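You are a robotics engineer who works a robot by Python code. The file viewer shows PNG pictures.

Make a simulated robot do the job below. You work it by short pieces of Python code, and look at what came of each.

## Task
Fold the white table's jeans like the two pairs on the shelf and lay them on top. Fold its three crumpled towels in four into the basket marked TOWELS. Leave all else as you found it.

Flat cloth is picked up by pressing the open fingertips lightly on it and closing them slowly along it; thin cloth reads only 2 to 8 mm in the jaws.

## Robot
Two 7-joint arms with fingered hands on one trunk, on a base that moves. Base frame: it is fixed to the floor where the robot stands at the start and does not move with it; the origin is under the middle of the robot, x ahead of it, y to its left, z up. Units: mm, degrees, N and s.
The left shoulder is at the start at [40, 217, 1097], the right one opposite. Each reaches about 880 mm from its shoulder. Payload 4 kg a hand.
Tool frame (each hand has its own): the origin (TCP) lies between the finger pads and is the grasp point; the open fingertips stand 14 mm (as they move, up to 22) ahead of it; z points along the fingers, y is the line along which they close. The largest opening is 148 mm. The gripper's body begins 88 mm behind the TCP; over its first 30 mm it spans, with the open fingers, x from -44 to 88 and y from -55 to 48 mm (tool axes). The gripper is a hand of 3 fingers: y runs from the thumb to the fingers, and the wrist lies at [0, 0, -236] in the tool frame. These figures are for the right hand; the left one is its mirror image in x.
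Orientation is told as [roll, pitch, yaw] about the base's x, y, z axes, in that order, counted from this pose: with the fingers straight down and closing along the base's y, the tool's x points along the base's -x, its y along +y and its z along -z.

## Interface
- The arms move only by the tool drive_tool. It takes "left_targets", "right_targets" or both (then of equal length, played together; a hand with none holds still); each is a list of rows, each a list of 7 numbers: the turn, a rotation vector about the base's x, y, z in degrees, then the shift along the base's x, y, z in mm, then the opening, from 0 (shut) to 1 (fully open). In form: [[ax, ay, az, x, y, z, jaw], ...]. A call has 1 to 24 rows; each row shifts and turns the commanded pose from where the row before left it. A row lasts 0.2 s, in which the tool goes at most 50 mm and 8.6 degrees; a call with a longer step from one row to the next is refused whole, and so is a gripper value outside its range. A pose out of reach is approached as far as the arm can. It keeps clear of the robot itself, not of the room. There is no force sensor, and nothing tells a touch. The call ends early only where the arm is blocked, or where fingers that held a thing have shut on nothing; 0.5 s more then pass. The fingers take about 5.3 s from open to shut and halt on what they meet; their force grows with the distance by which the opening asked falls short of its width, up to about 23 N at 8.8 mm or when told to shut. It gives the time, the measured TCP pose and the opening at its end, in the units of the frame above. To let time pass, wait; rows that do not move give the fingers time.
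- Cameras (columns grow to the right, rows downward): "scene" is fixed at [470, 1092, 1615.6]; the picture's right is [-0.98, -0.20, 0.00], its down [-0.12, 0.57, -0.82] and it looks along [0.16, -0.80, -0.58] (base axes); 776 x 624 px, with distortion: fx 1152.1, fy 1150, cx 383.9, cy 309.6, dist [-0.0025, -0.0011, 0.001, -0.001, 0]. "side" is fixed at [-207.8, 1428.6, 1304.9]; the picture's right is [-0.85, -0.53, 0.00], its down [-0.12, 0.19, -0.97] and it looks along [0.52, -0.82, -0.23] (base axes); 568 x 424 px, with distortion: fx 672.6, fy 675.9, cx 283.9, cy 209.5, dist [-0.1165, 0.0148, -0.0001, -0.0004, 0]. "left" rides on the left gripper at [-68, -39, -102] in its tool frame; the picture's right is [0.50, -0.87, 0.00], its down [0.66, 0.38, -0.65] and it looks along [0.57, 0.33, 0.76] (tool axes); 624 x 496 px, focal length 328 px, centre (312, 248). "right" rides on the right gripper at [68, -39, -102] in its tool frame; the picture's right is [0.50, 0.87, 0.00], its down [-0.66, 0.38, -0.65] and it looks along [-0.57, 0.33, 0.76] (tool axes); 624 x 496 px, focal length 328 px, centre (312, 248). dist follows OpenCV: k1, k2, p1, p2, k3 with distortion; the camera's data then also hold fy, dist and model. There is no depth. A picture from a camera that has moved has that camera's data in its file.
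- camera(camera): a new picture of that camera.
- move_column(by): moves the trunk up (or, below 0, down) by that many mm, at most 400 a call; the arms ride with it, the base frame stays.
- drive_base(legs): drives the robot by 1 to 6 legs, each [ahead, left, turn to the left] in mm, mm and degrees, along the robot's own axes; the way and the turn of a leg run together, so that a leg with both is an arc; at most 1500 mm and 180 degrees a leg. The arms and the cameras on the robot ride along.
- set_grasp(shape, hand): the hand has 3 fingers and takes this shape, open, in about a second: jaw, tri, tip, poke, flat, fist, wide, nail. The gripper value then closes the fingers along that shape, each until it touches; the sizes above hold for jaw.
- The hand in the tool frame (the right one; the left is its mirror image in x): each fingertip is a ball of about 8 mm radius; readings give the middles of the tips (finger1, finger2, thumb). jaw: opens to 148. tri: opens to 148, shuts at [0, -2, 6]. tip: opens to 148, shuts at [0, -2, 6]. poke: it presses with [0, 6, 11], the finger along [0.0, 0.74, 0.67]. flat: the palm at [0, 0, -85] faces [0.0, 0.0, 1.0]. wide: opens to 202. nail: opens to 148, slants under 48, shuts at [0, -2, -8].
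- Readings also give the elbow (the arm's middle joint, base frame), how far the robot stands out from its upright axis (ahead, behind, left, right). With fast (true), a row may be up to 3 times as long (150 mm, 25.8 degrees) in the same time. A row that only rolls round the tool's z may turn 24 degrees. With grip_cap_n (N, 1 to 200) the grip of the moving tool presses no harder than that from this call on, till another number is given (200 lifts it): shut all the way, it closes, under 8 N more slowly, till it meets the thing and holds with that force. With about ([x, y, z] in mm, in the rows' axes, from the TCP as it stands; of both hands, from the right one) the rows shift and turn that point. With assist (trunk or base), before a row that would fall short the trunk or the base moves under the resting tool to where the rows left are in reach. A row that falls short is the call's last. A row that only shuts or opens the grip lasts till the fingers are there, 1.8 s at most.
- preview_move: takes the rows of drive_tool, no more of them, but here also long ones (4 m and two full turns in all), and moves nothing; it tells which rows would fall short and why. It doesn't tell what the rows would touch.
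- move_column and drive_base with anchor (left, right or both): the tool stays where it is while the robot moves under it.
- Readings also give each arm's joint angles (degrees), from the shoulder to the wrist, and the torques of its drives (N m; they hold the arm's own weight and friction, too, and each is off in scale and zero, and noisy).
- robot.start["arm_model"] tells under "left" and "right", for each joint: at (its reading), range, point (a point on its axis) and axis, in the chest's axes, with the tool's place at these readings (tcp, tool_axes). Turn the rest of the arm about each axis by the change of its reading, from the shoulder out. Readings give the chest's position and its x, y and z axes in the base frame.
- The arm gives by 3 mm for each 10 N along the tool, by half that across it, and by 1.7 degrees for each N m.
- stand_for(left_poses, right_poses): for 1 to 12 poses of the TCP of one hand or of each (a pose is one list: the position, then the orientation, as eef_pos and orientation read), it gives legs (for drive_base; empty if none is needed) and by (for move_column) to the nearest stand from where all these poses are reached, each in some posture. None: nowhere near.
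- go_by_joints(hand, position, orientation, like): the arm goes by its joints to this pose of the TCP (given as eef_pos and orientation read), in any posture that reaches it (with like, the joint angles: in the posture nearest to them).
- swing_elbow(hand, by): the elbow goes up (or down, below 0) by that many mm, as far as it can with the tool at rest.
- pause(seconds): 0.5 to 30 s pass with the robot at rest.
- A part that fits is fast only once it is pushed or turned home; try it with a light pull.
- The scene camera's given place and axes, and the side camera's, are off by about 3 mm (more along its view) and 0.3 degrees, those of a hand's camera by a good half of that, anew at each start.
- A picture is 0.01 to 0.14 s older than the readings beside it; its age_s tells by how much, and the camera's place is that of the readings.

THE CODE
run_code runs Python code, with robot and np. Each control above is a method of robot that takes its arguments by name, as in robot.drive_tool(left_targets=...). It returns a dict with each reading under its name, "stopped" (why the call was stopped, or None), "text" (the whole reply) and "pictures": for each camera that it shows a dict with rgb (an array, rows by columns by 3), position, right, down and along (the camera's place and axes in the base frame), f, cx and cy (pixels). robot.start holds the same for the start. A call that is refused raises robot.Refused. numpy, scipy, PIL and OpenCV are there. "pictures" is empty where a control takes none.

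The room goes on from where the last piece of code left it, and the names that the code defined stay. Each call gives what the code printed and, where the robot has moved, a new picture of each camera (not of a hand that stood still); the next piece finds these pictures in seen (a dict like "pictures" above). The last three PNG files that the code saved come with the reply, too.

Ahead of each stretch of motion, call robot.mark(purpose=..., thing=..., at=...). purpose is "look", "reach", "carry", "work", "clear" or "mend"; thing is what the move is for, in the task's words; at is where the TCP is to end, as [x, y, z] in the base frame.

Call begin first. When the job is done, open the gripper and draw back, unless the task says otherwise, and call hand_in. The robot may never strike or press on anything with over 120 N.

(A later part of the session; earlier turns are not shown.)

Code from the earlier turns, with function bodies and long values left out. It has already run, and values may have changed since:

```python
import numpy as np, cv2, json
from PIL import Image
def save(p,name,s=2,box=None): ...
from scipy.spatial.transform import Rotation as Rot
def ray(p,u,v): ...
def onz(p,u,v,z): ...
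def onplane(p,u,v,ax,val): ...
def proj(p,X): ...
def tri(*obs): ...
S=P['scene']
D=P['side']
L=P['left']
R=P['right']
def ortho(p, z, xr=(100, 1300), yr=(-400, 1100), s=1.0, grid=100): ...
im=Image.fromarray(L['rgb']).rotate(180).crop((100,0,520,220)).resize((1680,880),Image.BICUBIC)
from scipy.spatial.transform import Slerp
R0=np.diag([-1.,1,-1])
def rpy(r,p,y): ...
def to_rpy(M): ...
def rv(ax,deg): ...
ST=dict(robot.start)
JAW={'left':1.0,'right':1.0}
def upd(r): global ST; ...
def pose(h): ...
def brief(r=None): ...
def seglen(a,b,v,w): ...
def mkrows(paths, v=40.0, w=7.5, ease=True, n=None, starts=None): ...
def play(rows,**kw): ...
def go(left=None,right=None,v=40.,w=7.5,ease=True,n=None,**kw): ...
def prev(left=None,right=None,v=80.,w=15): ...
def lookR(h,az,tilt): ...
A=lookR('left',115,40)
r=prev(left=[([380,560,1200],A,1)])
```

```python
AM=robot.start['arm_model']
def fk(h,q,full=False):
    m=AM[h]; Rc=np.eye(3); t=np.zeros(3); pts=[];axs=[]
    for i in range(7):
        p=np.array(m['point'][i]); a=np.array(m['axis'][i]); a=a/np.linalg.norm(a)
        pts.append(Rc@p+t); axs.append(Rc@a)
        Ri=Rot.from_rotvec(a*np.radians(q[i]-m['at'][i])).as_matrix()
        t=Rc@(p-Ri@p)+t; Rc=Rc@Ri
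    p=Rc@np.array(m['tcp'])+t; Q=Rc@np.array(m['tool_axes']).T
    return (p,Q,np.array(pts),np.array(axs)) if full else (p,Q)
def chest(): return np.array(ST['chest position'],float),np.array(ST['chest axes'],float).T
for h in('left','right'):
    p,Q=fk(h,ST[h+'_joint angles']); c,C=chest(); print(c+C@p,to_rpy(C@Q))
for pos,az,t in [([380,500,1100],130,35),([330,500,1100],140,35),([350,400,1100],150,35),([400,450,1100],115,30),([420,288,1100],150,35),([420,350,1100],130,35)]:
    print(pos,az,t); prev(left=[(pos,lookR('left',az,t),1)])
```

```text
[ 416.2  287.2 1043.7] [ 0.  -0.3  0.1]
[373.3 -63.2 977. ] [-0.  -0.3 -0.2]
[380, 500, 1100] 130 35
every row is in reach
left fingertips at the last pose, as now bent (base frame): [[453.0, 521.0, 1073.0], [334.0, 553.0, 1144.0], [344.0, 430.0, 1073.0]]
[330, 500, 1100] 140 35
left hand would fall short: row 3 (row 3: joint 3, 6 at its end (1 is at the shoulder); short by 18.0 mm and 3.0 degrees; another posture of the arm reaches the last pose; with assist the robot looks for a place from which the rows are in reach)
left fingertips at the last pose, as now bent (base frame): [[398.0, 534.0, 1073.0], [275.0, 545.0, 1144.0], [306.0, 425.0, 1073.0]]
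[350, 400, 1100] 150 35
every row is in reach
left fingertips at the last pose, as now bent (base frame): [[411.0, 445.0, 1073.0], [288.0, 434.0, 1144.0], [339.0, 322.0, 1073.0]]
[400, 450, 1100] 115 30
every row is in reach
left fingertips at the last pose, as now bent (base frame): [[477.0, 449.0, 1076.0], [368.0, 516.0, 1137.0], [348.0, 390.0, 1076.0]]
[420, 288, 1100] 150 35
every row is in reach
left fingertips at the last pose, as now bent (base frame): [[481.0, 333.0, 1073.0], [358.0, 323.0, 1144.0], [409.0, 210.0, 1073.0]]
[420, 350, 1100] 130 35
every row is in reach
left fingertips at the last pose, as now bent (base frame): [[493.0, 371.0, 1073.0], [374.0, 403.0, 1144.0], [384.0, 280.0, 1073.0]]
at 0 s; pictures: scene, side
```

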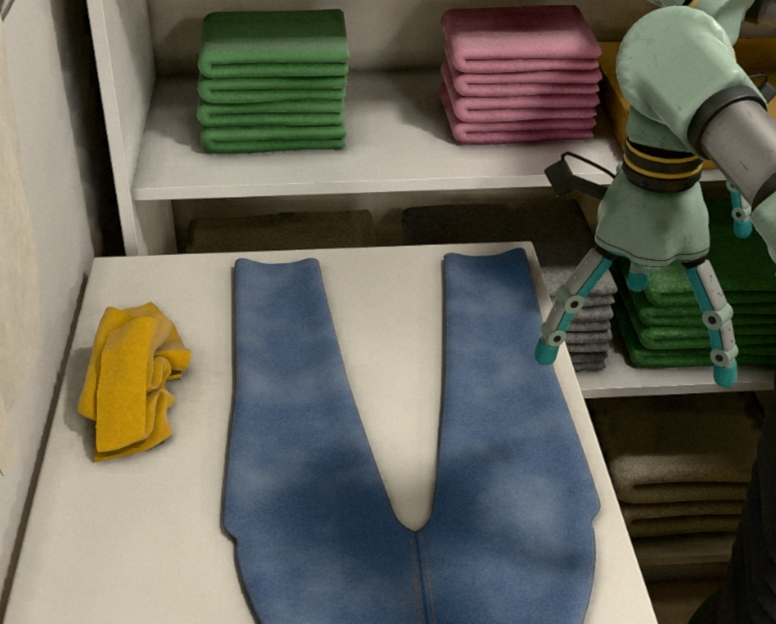

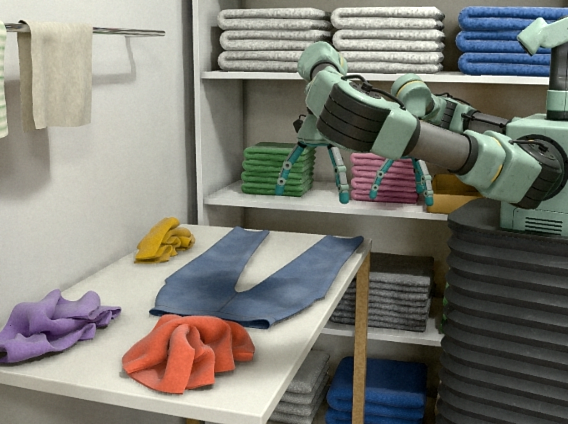

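```python
robot.mark(purpose='look',thing='the shelf with the two pairs of jeans and the basket marked TOWELS',at=[400,460,1100])
r=go(left=[([400,460,1100],lookR('left',125,35),1)]); brief()
p=robot.camera(camera='left')['pictures']['left']; L1=p
Image.fromarray(p['rgb']).rotate(180).resize((1560,1240),Image.BICUBIC).save('a.png')
```

```text
left [399.0, 458.6, 1101.4] [19.1, 29.6, -20.1] open 147.8 elbow [212.0, 449.0, 1322.0] q [147.8, 42.1, -146.3, 92.3, -126.0, 145.0, -148.5]
right [377.5, -62.9, 974.5] [-0.2, 0.0, -0.2] open 147.8 elbow [384.0, -334.1, 1143.0] q [96.2, 23.2, -74.0, 119.4, -122.7, 129.6, 142.1]
base [1.5, -0.9, 0.0] chest [4.6, 1.1, 1096.4] out [540.0, 280.0, 530.0, 400.0] t 2.7 stopped None
at 3 s; pictures: scene, left, side, a.png
```

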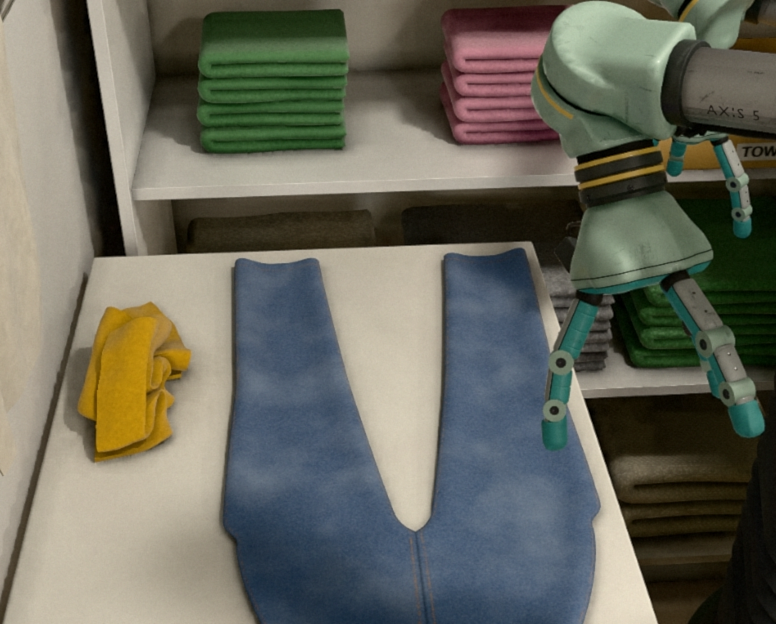

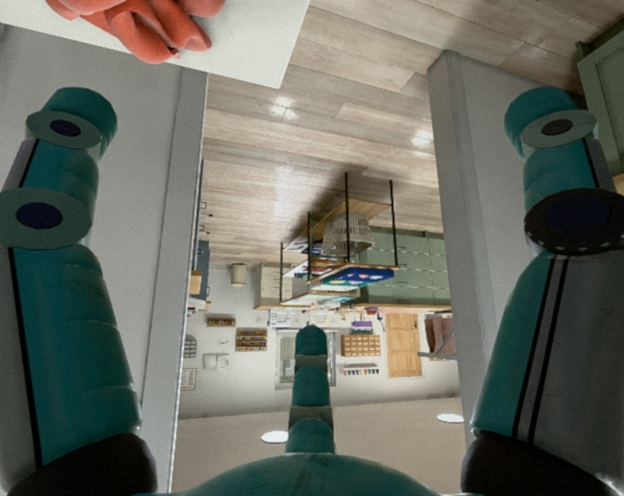

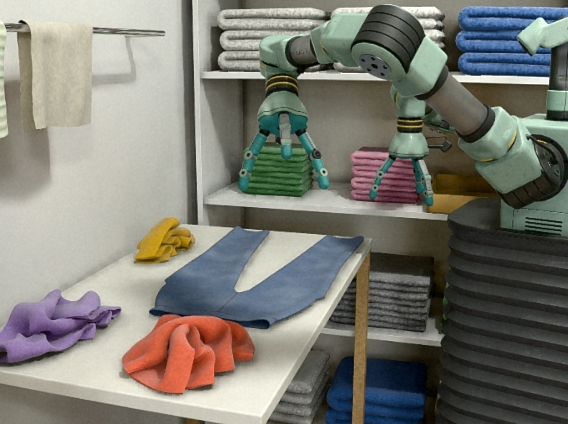

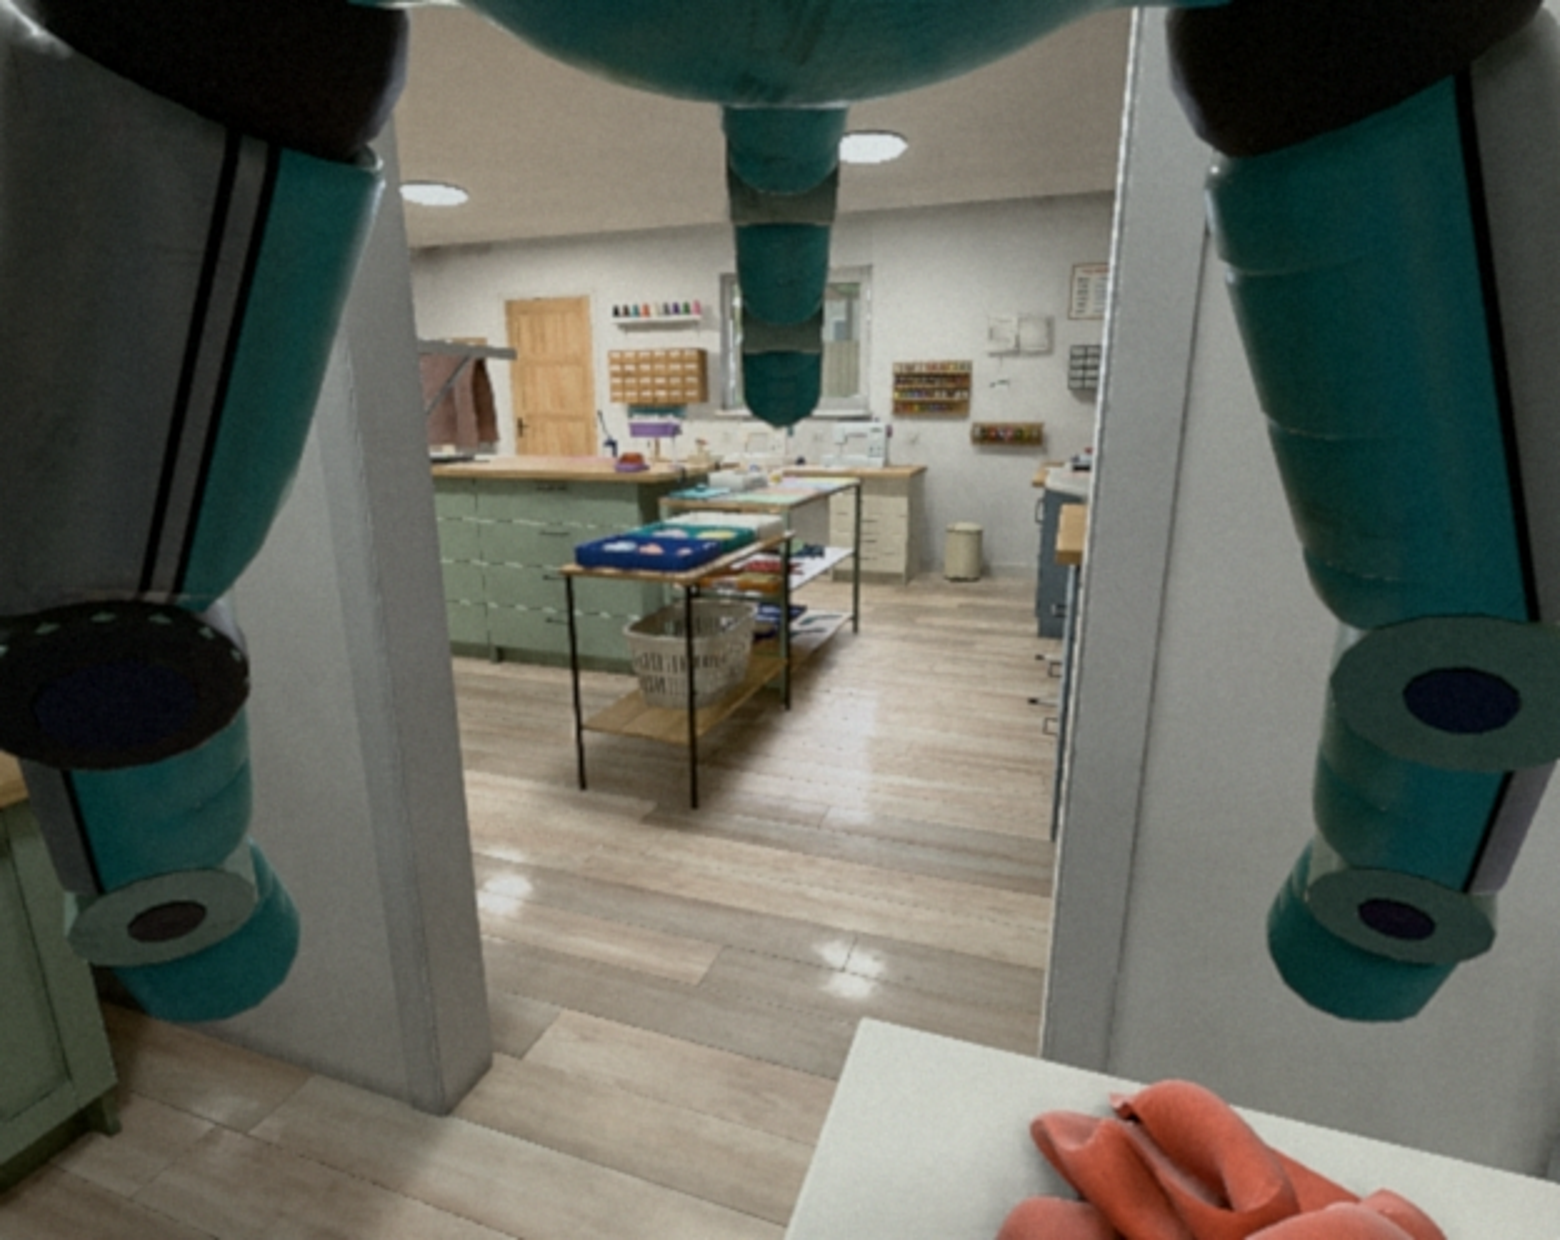

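```python
ANG=15.4
U=np.array([np.cos(np.radians(ANG)),np.sin(np.radians(ANG)),0]);V=np.array([-U[1],U[0],0]);O=np.array([540,-232,0.])
def T(u,v,z): return O+u*U+v*V+np.array([0,0,z])
def toT(X): X=np.array(X,float)-O; return np.stack([X@U,X@V,X[...,2]],-1)
def onv(p,u,v,val):
    o,d=ray(p,u,v); t=(val-(o-O)@V)/(d@V); return o+d*t
def onu(p,u,v,val):
    o,d=ray(p,u,v); t=(val-(o-O)@U)/(d@U); return o+d*t
S1=seen['scene'];D1=seen['side']
for n,(u,v) in dict(a=(448,220),b=(446,280),c=(441,350),d=(437,420)).items():
    o,d=ray(D1,u,v); t=-(o[:2]@d[:2])/(d[:2]@d[:2]); X=o+d*t; print(n,X,np.linalg.norm(X[:2]))
print('shelf corner',toT(tri((S,132,189),(D,204,199))[0]))
for n,(u,v) in dict(upperTop=(201,72),upperBot=(201,78),midTop=(204,199),midBot=(204,204),low=(440,338),r=(545,78)).items(): print(n,toT(onv(D,u,v,-55)))
print('wall stub',toT([-638,957,0]),'cab',toT([-1047,628,0]),toT([-920,42,0]))
print('jamb',toT(onz(L1,443,51,0)),toT(onz(L1,427,72,0)), toT(onv(L1,200,75,1460)))
save(S1,'a.png',4,(576,60,776,260)); save(D1,'b.png',6,(340,120,520,260))
```

```text
a [229.   73.8 957.5] 240.55898890796286
b [225.8  72.2 823.5] 237.0756476412376
c [226.5  72.5 658.3] 237.79950381701792
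d [224.2  71.4 481.7] 235.29806421103152
shelf corner [529.2 -54.  866.9]
upperTop [ 531.   -55.  1246.6]
upperBot [ 531.5  -55.  1229.2]
midTop [531.5 -55.  865.2]
midBot [531.9 -55.  849.6]
low [-198.4  -55.   499.3]
r [-429.6  -55.  1245.1]
wall stub [-820.  1459.1    0. ] cab [-1301.6  1250.6     0. ] [-1334.8   651.9     0. ]
jamb [-805.6 1466.5    0. ] [-817.2 1583.8    0. ] [ 129.4 1460.   407.1]
at 3 s; pictures: a.png, b.png
```

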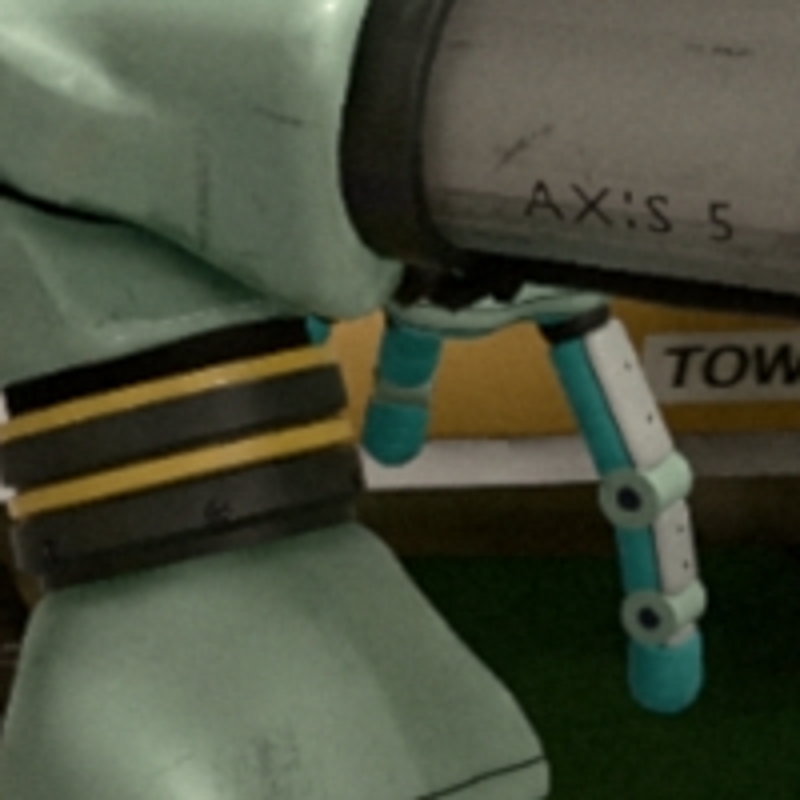

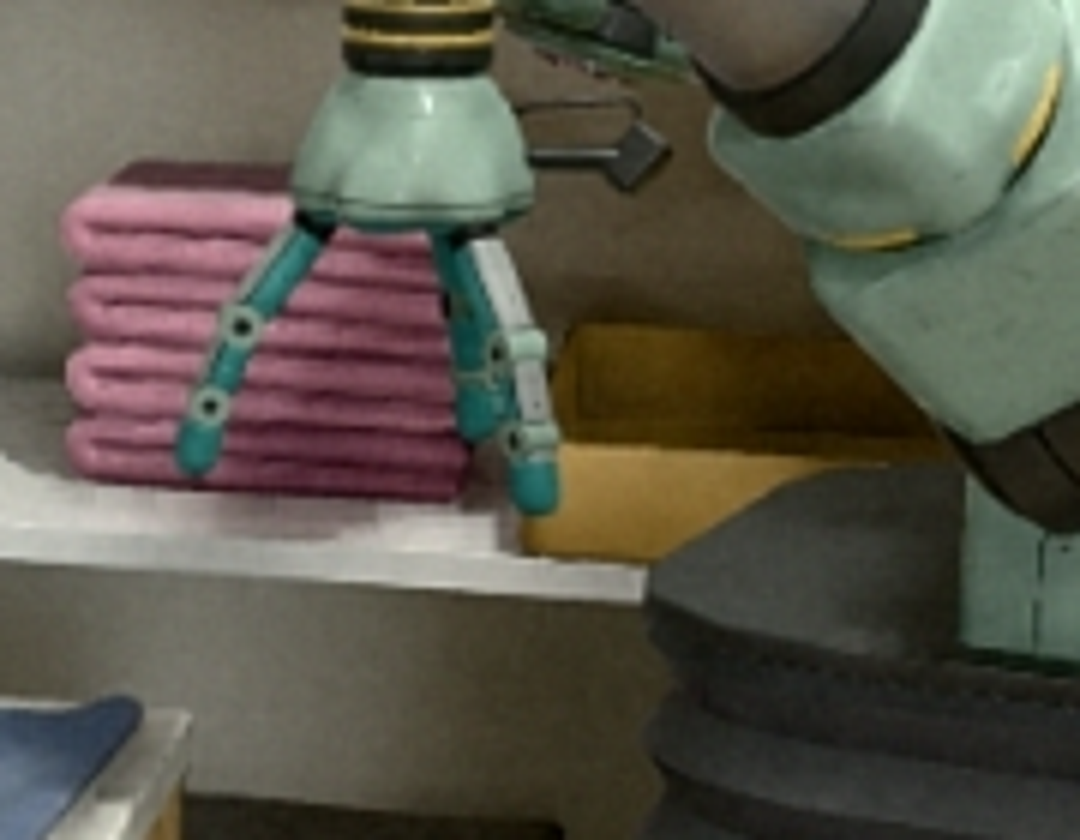

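```python
def leg_to(u,v,head,frm=None):
    x,y,h=frm if frm is not None else ST['robot x, y, heading']
    d=T(u,v,0)[:2]-np.array([x,y]); th=(head-h+180)%360-180; t=np.radians(th); a=np.radians(h)+t/2
    loc=np.array([[np.cos(a),np.sin(a)],[-np.sin(a),np.cos(a)]])@d
    if abs(t)>1e-4: loc=loc/(np.sin(t/2)/(t/2))
    return [float(loc[0]),float(loc[1]),float(th)]
def baseT():
    x,y,h=ST['robot x, y, heading']; return list(toT([x,y,0])[:2].round(1))+[round(h-ANG,1)]
def briefT():
    for h in('left','right'):
        p,Q=pose(h); print(h,'T',toT(p),'rpyT',to_rpy(rv([0,0,1],-ANG)@Q),'open',ST[h+'_opening'],'elbowT',toT(ST[h+'_elbow']),'q',ST[h+'_joint angles'])
    print('baseT',np.array(baseT()),'chest z',ST['chest position'][2],'t',ST['clock'],'stopped',ST.get('stopped'))
lg=leg_to(-340,600,ANG); print(lg)
robot.mark(purpose='reach',thing='jeans on the table',at=list(T(60,540,975)))
r=upd(robot.drive_base(legs=[lg])); briefT()
```

```text
[85.61171603403892, 248.61452446862648, 15.400000000000006]
left T [  55.2 1066.4 1100. ] rpyT [ 18.9  29.6 -19.9] open 147.8 elbowT [-132.6 1055.1 1322. ] q [147.7, 42.2, -146.4, 92.4, -126.0, 144.9, -148.4]
right T [ 35.2 544.7 974.4] rpyT [-0.3  0.  -0. ] open 147.8 elbowT [  43.1  273.4 1143. ] q [96.2, 23.1, -74.0, 119.4, -122.7, 129.7, 142.1]
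baseT [-342.  604.    0.] chest z 1096.4 t 5.1 stopped None
at 5 s; pictures: scene, right, left, side
```

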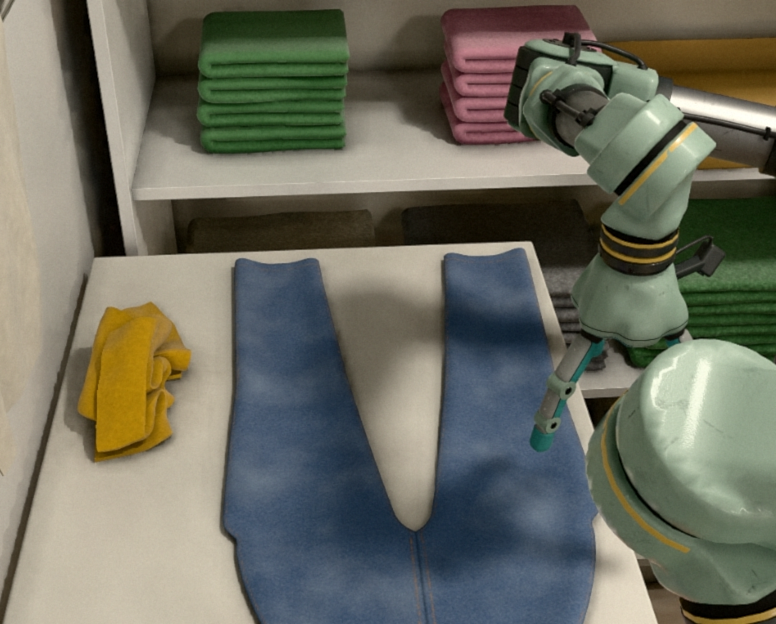

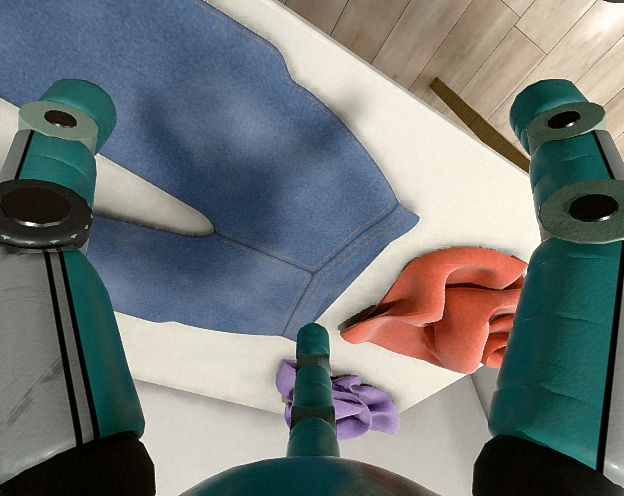

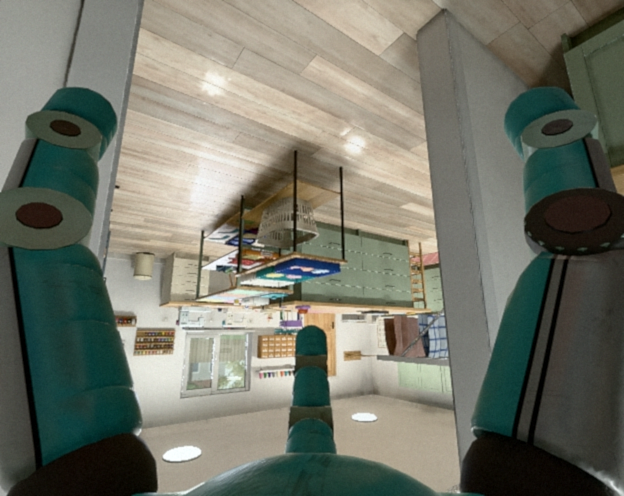

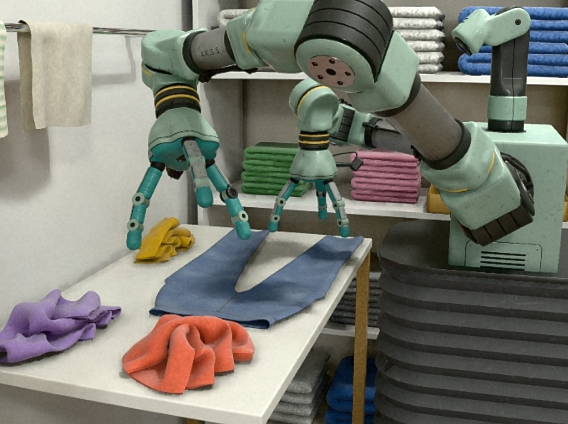

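```python
RZ=rv([0,0,1],ANG)
def RT(r,p,y): return RZ@rpy(r,p,y)
def lookT(h,az,tilt): return lookR(h,az+ANG,tilt)
from scipy.optimize import least_squares
def ik(h,pos,Q,q0=None,ch=None,wq=0.002,margin=3):
    c,C=ch if ch is not None else chest()
    q0=np.array(ST[h+'_joint angles'] if q0 is None else q0,float)
    rg=np.array(AM[h]['range']); lo=rg[:,0]+margin; hi=rg[:,1]-margin
    pt=C.T@(np.array(pos)-c); Qt=C.T@Q
    def f(q):
        p,M=fk(h,q); return np.concatenate([(p-pt)/5,np.degrees(Rot.from_matrix(M@Qt.T).as_rotvec()),wq*(q-q0)])
    s=least_squares(f,np.clip(q0,lo+.01,hi-.01),bounds=(lo,hi),max_nfev=60)
    p,M,pts,_=fk(h,s.x,True)
    return s.x,np.linalg.norm(s.fun[:6]),toT(c+C@pts[3])
for wp in ([(T(0,330,1080),lookT('right',-40,10),1),(T(-150,180,1120),lookT('right',-110,20),1)],
           [(T(0,300,1080),lookT('right',-40,10),1),(T(-100,130,1120),lookT('right',-110,20),1)],
           [(T(0,300,1080),lookT('right',-40,15),1),(T(-250,80,1120),lookT('right',-110,25),1)],
           [(T(50,300,1080),lookT('right',-40,15),1),(T(0,130,1120),lookT('right',-100,25),1)]):
    q=None
    for w_ in wp:
        q,e,el=ik('right',w_[0],w_[1],q); print(q,round(e,2),el)
    prev(right=wp)
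```

```text
[ 111.1   54.5  -67.5  127.6 -133.1  159.3  169. ] 0.0 [ -85.9  109.5 1193. ]
[ 167.    59.9 -144.   103.4 -134.7  161.   169. ] 31.52 [-232.2   83.3 1285.8]
right hand would fall short: row 6, 7, 8, 9, 10 (row 6: joint 6, 7 at its end (1 is at the shoulder); short by 16.0 mm and 5.0 degrees; another posture of the arm reaches the last pose; with assist the robot looks for a place from which the rows are in reach)
right fingertips at the last pose, as now bent (base frame): [[420.0, -69.0, 1102.0], [341.0, -179.0, 1144.0], [279.0, -59.0, 1102.0]]
[ 115.8   60.2  -73.8  126.7 -130.1  154.4  165.7] 0.0 [-118.5   88.  1195.3]
[ 167.    63.5 -144.    99.9 -142.8  161.   169. ] 21.17 [-236.6   71.3 1266.5]
right hand would fall short: row 8, 9, 10 (row 8: joint 6, 7 at its end (1 is at the shoulder); short by 39.0 mm and 14.0 degrees; another posture of the arm reaches the last pose; with assist the robot looks for a place from which the rows are in reach)
right fingertips at the last pose, as now bent (base frame): [[482.0, -104.0, 1102.0], [402.0, -214.0, 1144.0], [340.0, -93.0, 1102.0]]
[ 117.4   59.5  -74.6  130.3 -132.8  154.8  167.8] 0.0 [-117.6   90.6 1201.7]
[  55.6  131.1  -21.4  130.5 -138.9  161.   169. ] 0.51 [-476.1  107.  1251.8]
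right hand would fall short: row 7, 8, 9, 10 (row 7: joint 6, 7 at its end (1 is at the shoulder); short by 22.0 mm and 5.0 degrees; another posture of the arm reaches the last pose; with assist the robot looks for a place from which the rows are in reach)
right fingertips at the last pose, as now bent (base frame): [[350.0, -195.0, 1098.0], [271.0, -300.0, 1150.0], [209.0, -184.0, 1098.0]]
[ 116.5   56.6  -79.3  121.7 -136.5  150.6  163.8] 0.0 [-101.1  102.  1203.3]
[ 161.1   60.6 -138.1  102.2 -148.2  161.   169. ] 7.1 [-215.6   82.2 1276.9]
right hand would fall short: row 9 (row 9: joint 6, 7 at its end (1 is at the shoulder); short by 43.0 mm and 15.0 degrees; another posture of the arm reaches the last pose; with assist the robot looks for a place from which the rows are in reach)
right fingertips at the last pose, as now bent (base frame): [[572.0, -68.0, 1098.0], [512.0, -186.0, 1151.0], [431.0, -82.0, 1098.0]]
at 5 s; pictures: scene, side
```

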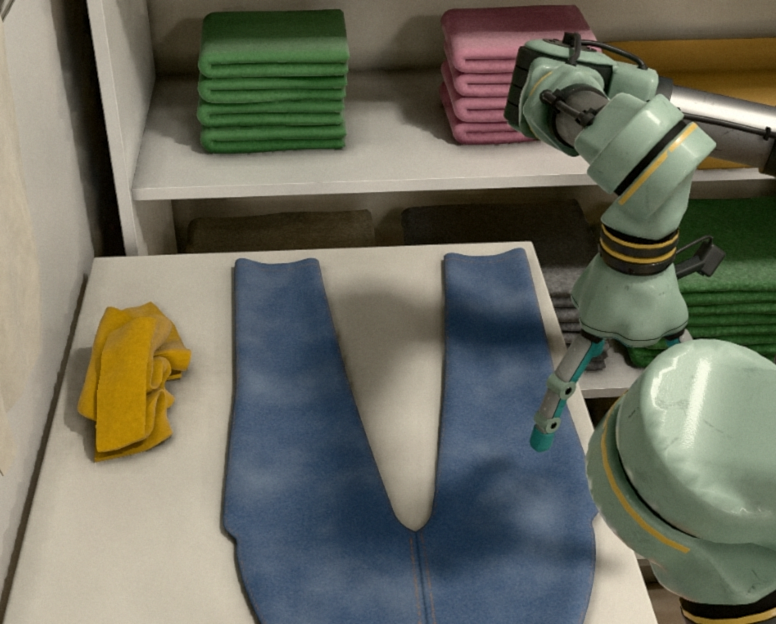

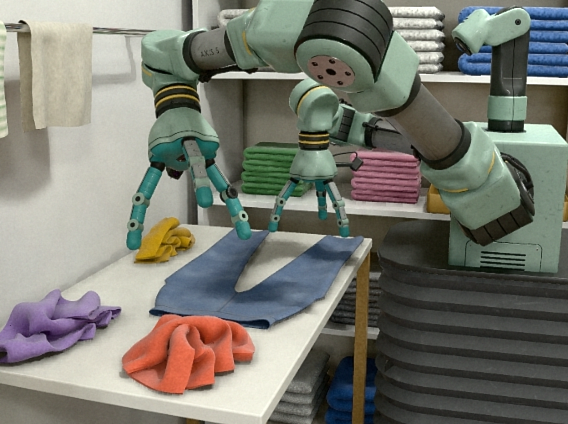

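```python
for end in [(T(-100,150,1080),lookT('right',-120,10),1),(T(-150,100,1060),lookT('right',-120,15),1),(T(-50,130,1080),lookT('right',-125,15),1),(T(-200,60,1080),lookT('right',-120,20),1)]:
    wp=[(T(50,400,1020),RT(0,0,70),1),(T(30,250,1040),RT(0,0,140),1),end]
    q=None
    for w_ in wp:
        q,e,el=ik('right',w_[0],w_[1],q); print(q,round(e,2),el)
    prev(right=wp)
```

```text
[ 109.5   46.7  -83.6  119.  -112.5  126.    50.8] 0.0 [ -45.5  145.3 1191.5]
[ 127.3   67.3 -101.6  115.3 -115.2  131.8  -48.5] 0.0 [-163.1   64.9 1194.9]
[ 167.    75.  -135.   122.7 -133.6  161.  -147.5] 7.22 [-253.9   42.9 1205.1]
right hand would fall short: row 15 (row 15: joint 1, 6 at its end (1 is at the shoulder); short by 33.0 mm and 13.0 degrees; another posture of the arm reaches the last pose; with assist the robot looks for a place from which the rows are in reach)
right fingertips at the last pose, as now bent (base frame): [[482.0, -96.0, 1068.0], [383.0, -195.0, 1090.0], [344.0, -60.0, 1068.0]]
[ 109.5   46.7  -83.6  119.  -112.5  126.    50.8] 0.0 [ -45.5  145.3 1191.5]
[ 127.3   67.3 -101.6  115.3 -115.2  131.8  -48.5] 0.0 [-163.1   64.9 1194.9]
[ 167.    74.7 -144.   126.9 -139.1  161.  -147. ] 18.27 [-251.3   42.5 1202.7]
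right hand would fall short: row 13, 14, 15 (row 13: joint 1, 6 at its end (1 is at the shoulder); short by 3.0 mm and 1.0 degrees; another posture of the arm reaches the last pose; with assist the robot looks for a place from which the rows are in reach)
right fingertips at the last pose, as now bent (base frame): [[446.0, -158.0, 1044.0], [348.0, -256.0, 1076.0], [309.0, -123.0, 1044.0]]
[ 109.5   46.7  -83.6  119.  -112.5  126.    50.8] 0.0 [ -45.5  145.3 1191.5]
[ 127.3   67.3 -101.6  115.3 -115.2  131.8  -48.5] 0.0 [-163.1   64.9 1194.9]
[ 167.    70.3 -142.3  112.4 -139.8  161.  -154.2] 0.92 [-245.8   52.5 1229.1]
every row is in reach
right fingertips at the last pose, as now bent (base frame): [[536.0, -110.0, 1065.0], [430.0, -198.0, 1097.0], [402.0, -63.0, 1065.0]]
[ 109.5   46.7  -83.6  119.  -112.5  126.    50.8] 0.0 [ -45.5  145.3 1191.5]
[ 127.3   67.3 -101.6  115.3 -115.2  131.8  -48.5] 0.0 [-163.1   64.9 1194.9]
[ 167.    70.4 -144.   137.6 -134.3  161.  -136. ] 29.99 [-245.5   52.  1227.8]
right hand would fall short: row 13, 14, 15 (row 13: joint 1, 6 at its end (1 is at the shoulder); short by 45.0 mm and 11.0 degrees; another posture of the arm reaches the last pose; with assist the robot looks for a place from which the rows are in reach)
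right fingertips at the last pose, as now bent (base frame): [[409.0, -212.0, 1061.0], [311.0, -307.0, 1104.0], [271.0, -177.0, 1061.0]]
at 5 s; pictures: scene, side
```

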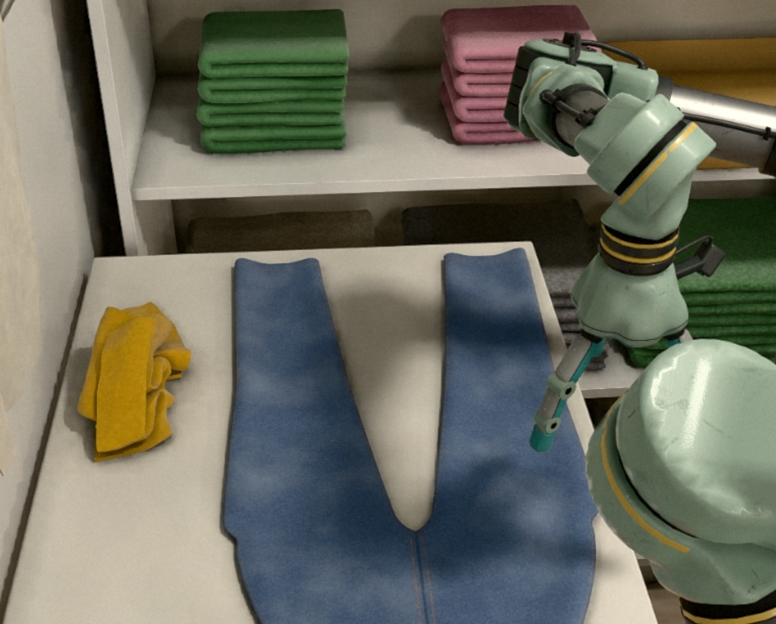

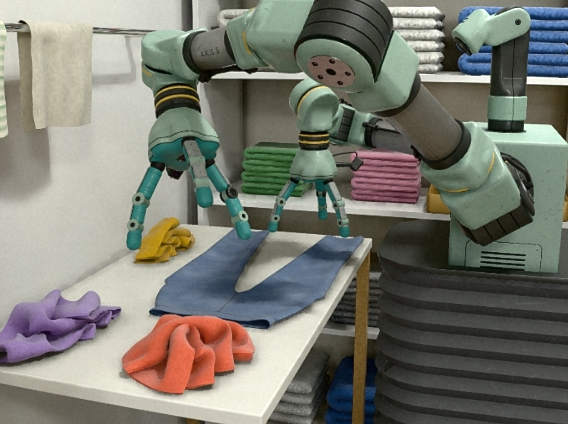

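```python
end=(T(0,140,1070),lookT('right',-128,12),1)
wp=[(T(50,400,1010),RT(0,0,72),1),(T(30,260,1040),RT(0,0,140),1),end]
robot.mark(purpose='look',thing='the two folded pairs of jeans on the shelf',at=list(end[0]))
r=go(right=wp,w=8.3); briefT()
def cam(n): return robot.camera(camera=n)['pictures'][n]
def saveup(p,name,s=2.5): Image.fromarray(p['rgb']).rotate(180).resize((int(624*s),int(496*s)),Image.BICUBIC).save(name)
R2=cam('right'); saveup(R2,'a.png')
```

```text
left T [  55.1 1063.5 1101.3] rpyT [ 19.1  29.7 -19.8] open 147.8 elbowT [-131.6 1054.8 1322. ] q [147.6, 42.1, -146.4, 92.1, -126.0, 144.8, -148.5]
right T [  -2.2  137.4 1070.9] rpyT [   5.9  -10.4 -158.4] open 147.8 elbowT [-219.4   58.4 1234. ] q [157.0, 67.7, -135.7, 105.9, -129.7, 148.7, -142.7]
baseT [-342.   603.9    0. ] chest z 1096.0 t 11.8 stopped None
at 12 s; pictures: scene, right, side, a.png
```

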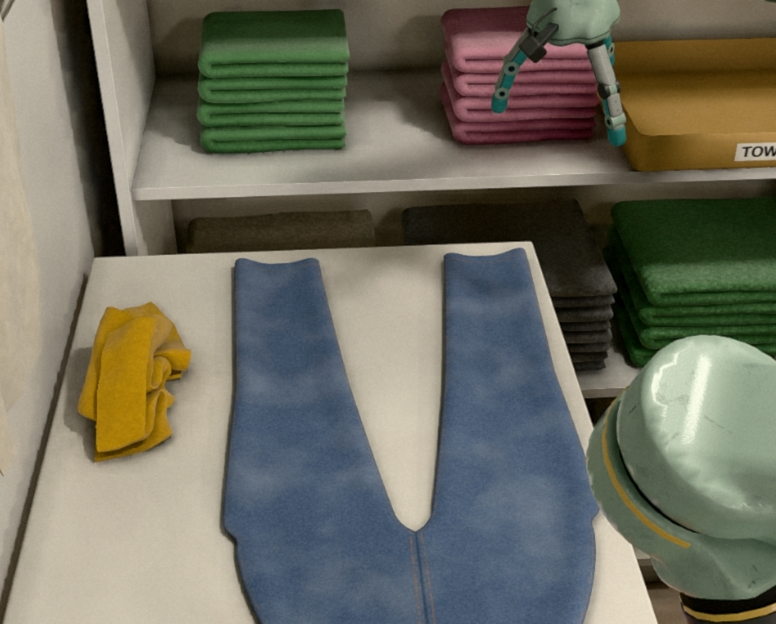

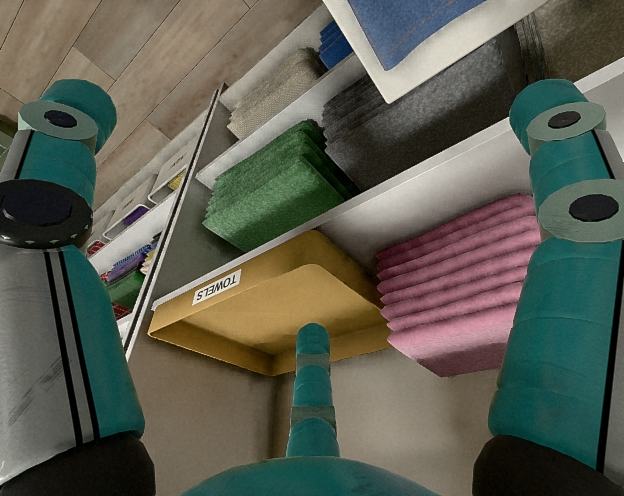

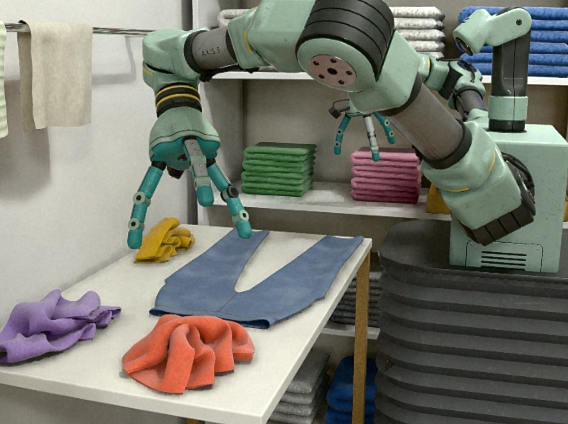

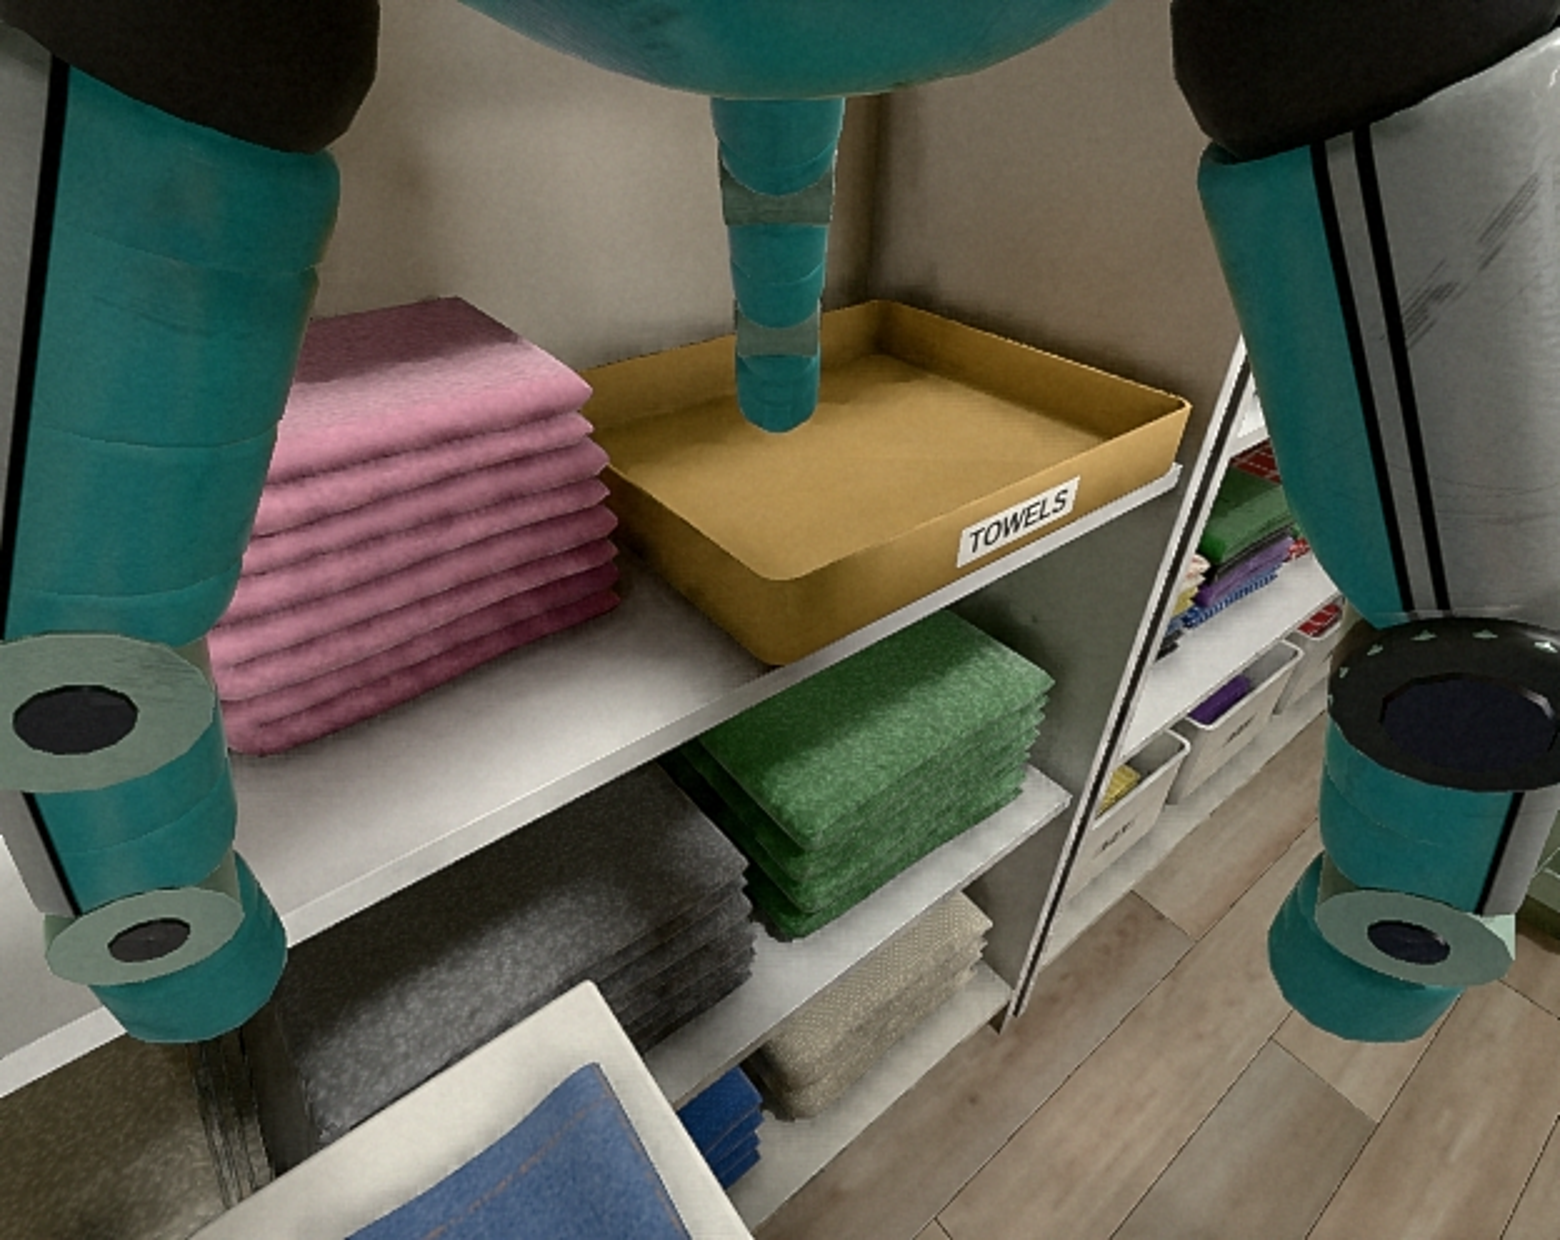

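```python
S2=seen['scene']
def Rp(x,y): return (624-x/2.5-0.5,496-y/2.5-0.5)
print('unit1 foot',toT(onz(R2,*Rp(1003,1030),0)),'unit2 foot',toT(onz(R2,*Rp(1020,1012),0)),toT(onz(R2,*Rp(1325,715),0)))
print('table corner',toT(onz(R2,*Rp(590,980),798)))
for n,(x,y) in dict(bl=(780,664),br=(1172,470)).items(): print(n,toT(onz(R2,*Rp(x,y),866)))
print('rim',toT(tri((R2,*Rp(775,579)),(S2,641,134))[0]),tri((R2,*Rp(775,579)),(S2,641,134))[1])
print('label',toT(tri((R2,*Rp(961,531)),(S2,737,143))[0]))
for n,(x,y) in dict(fl=(775,579),fr=(1190,403),br=(880,300),bl=(590,368)).items(): print(n,toT(onz(R2,*Rp(x,y),921)))
print('unit2 boards',toT(onv(R2,*Rp(1125,760),-55)),toT(onv(R2,*Rp(1235,445),-55)))
print('cab',toT(onz(R2,*Rp(1520,925),0)))
```

```text
unit1 foot [-542.8  -38.     0. ] unit2 foot [-582.2  -39.9    0. ] [-1558.7   -54.5     0. ]
table corner [  3.6   6.6 798. ]
bl [-151.3  -52.3  866. ]
br [-530.8  -49.7  866. ]
rim [-141.3  -43.4  931.6] [0.8, 0.8]
label [-270.2  -38.   915.4]
fl [-149.7  -54.8  921. ]
fr [-525.5  -50.   921. ]
br [-521.7 -370.3  921. ]
bl [-213.8 -375.4  921. ]
unit2 boards [-659.4  -55.   456.3] [-643.2  -55.   852.7]
cab [-1312.7   351.5     0. ]
at 12 s; pictures: none, as the robot has not moved
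```

```python
robot.mark(purpose='look',thing='the two folded pairs of jeans on the shelf',at=list(T(-560,240,1070)))
r=upd(robot.drive_base(legs=[leg_to(-900,700,ANG)])); briefT()
R3=cam('right'); saveup(R3,'a.png')
```

```text
left T [-502.2 1156.5 1101.9] rpyT [ 19.2  29.5 -20.4] open 147.8 elbowT [-687.3 1149.8 1322. ] q [147.7, 42.2, -146.4, 92.2, -126.0, 144.9, -148.5]
right T [-568.9  231.2 1071.7] rpyT [   6.   -10.4 -159.2] open 147.8 elbowT [-786.2  154.3 1234. ] q [157.0, 67.7, -135.7, 106.0, -129.7, 148.7, -142.5]
baseT [-907.8  703.5   -0.6] chest z 1096.0 t 15.5 stopped None
at 15 s; pictures: scene, right, left, side, a.png
```

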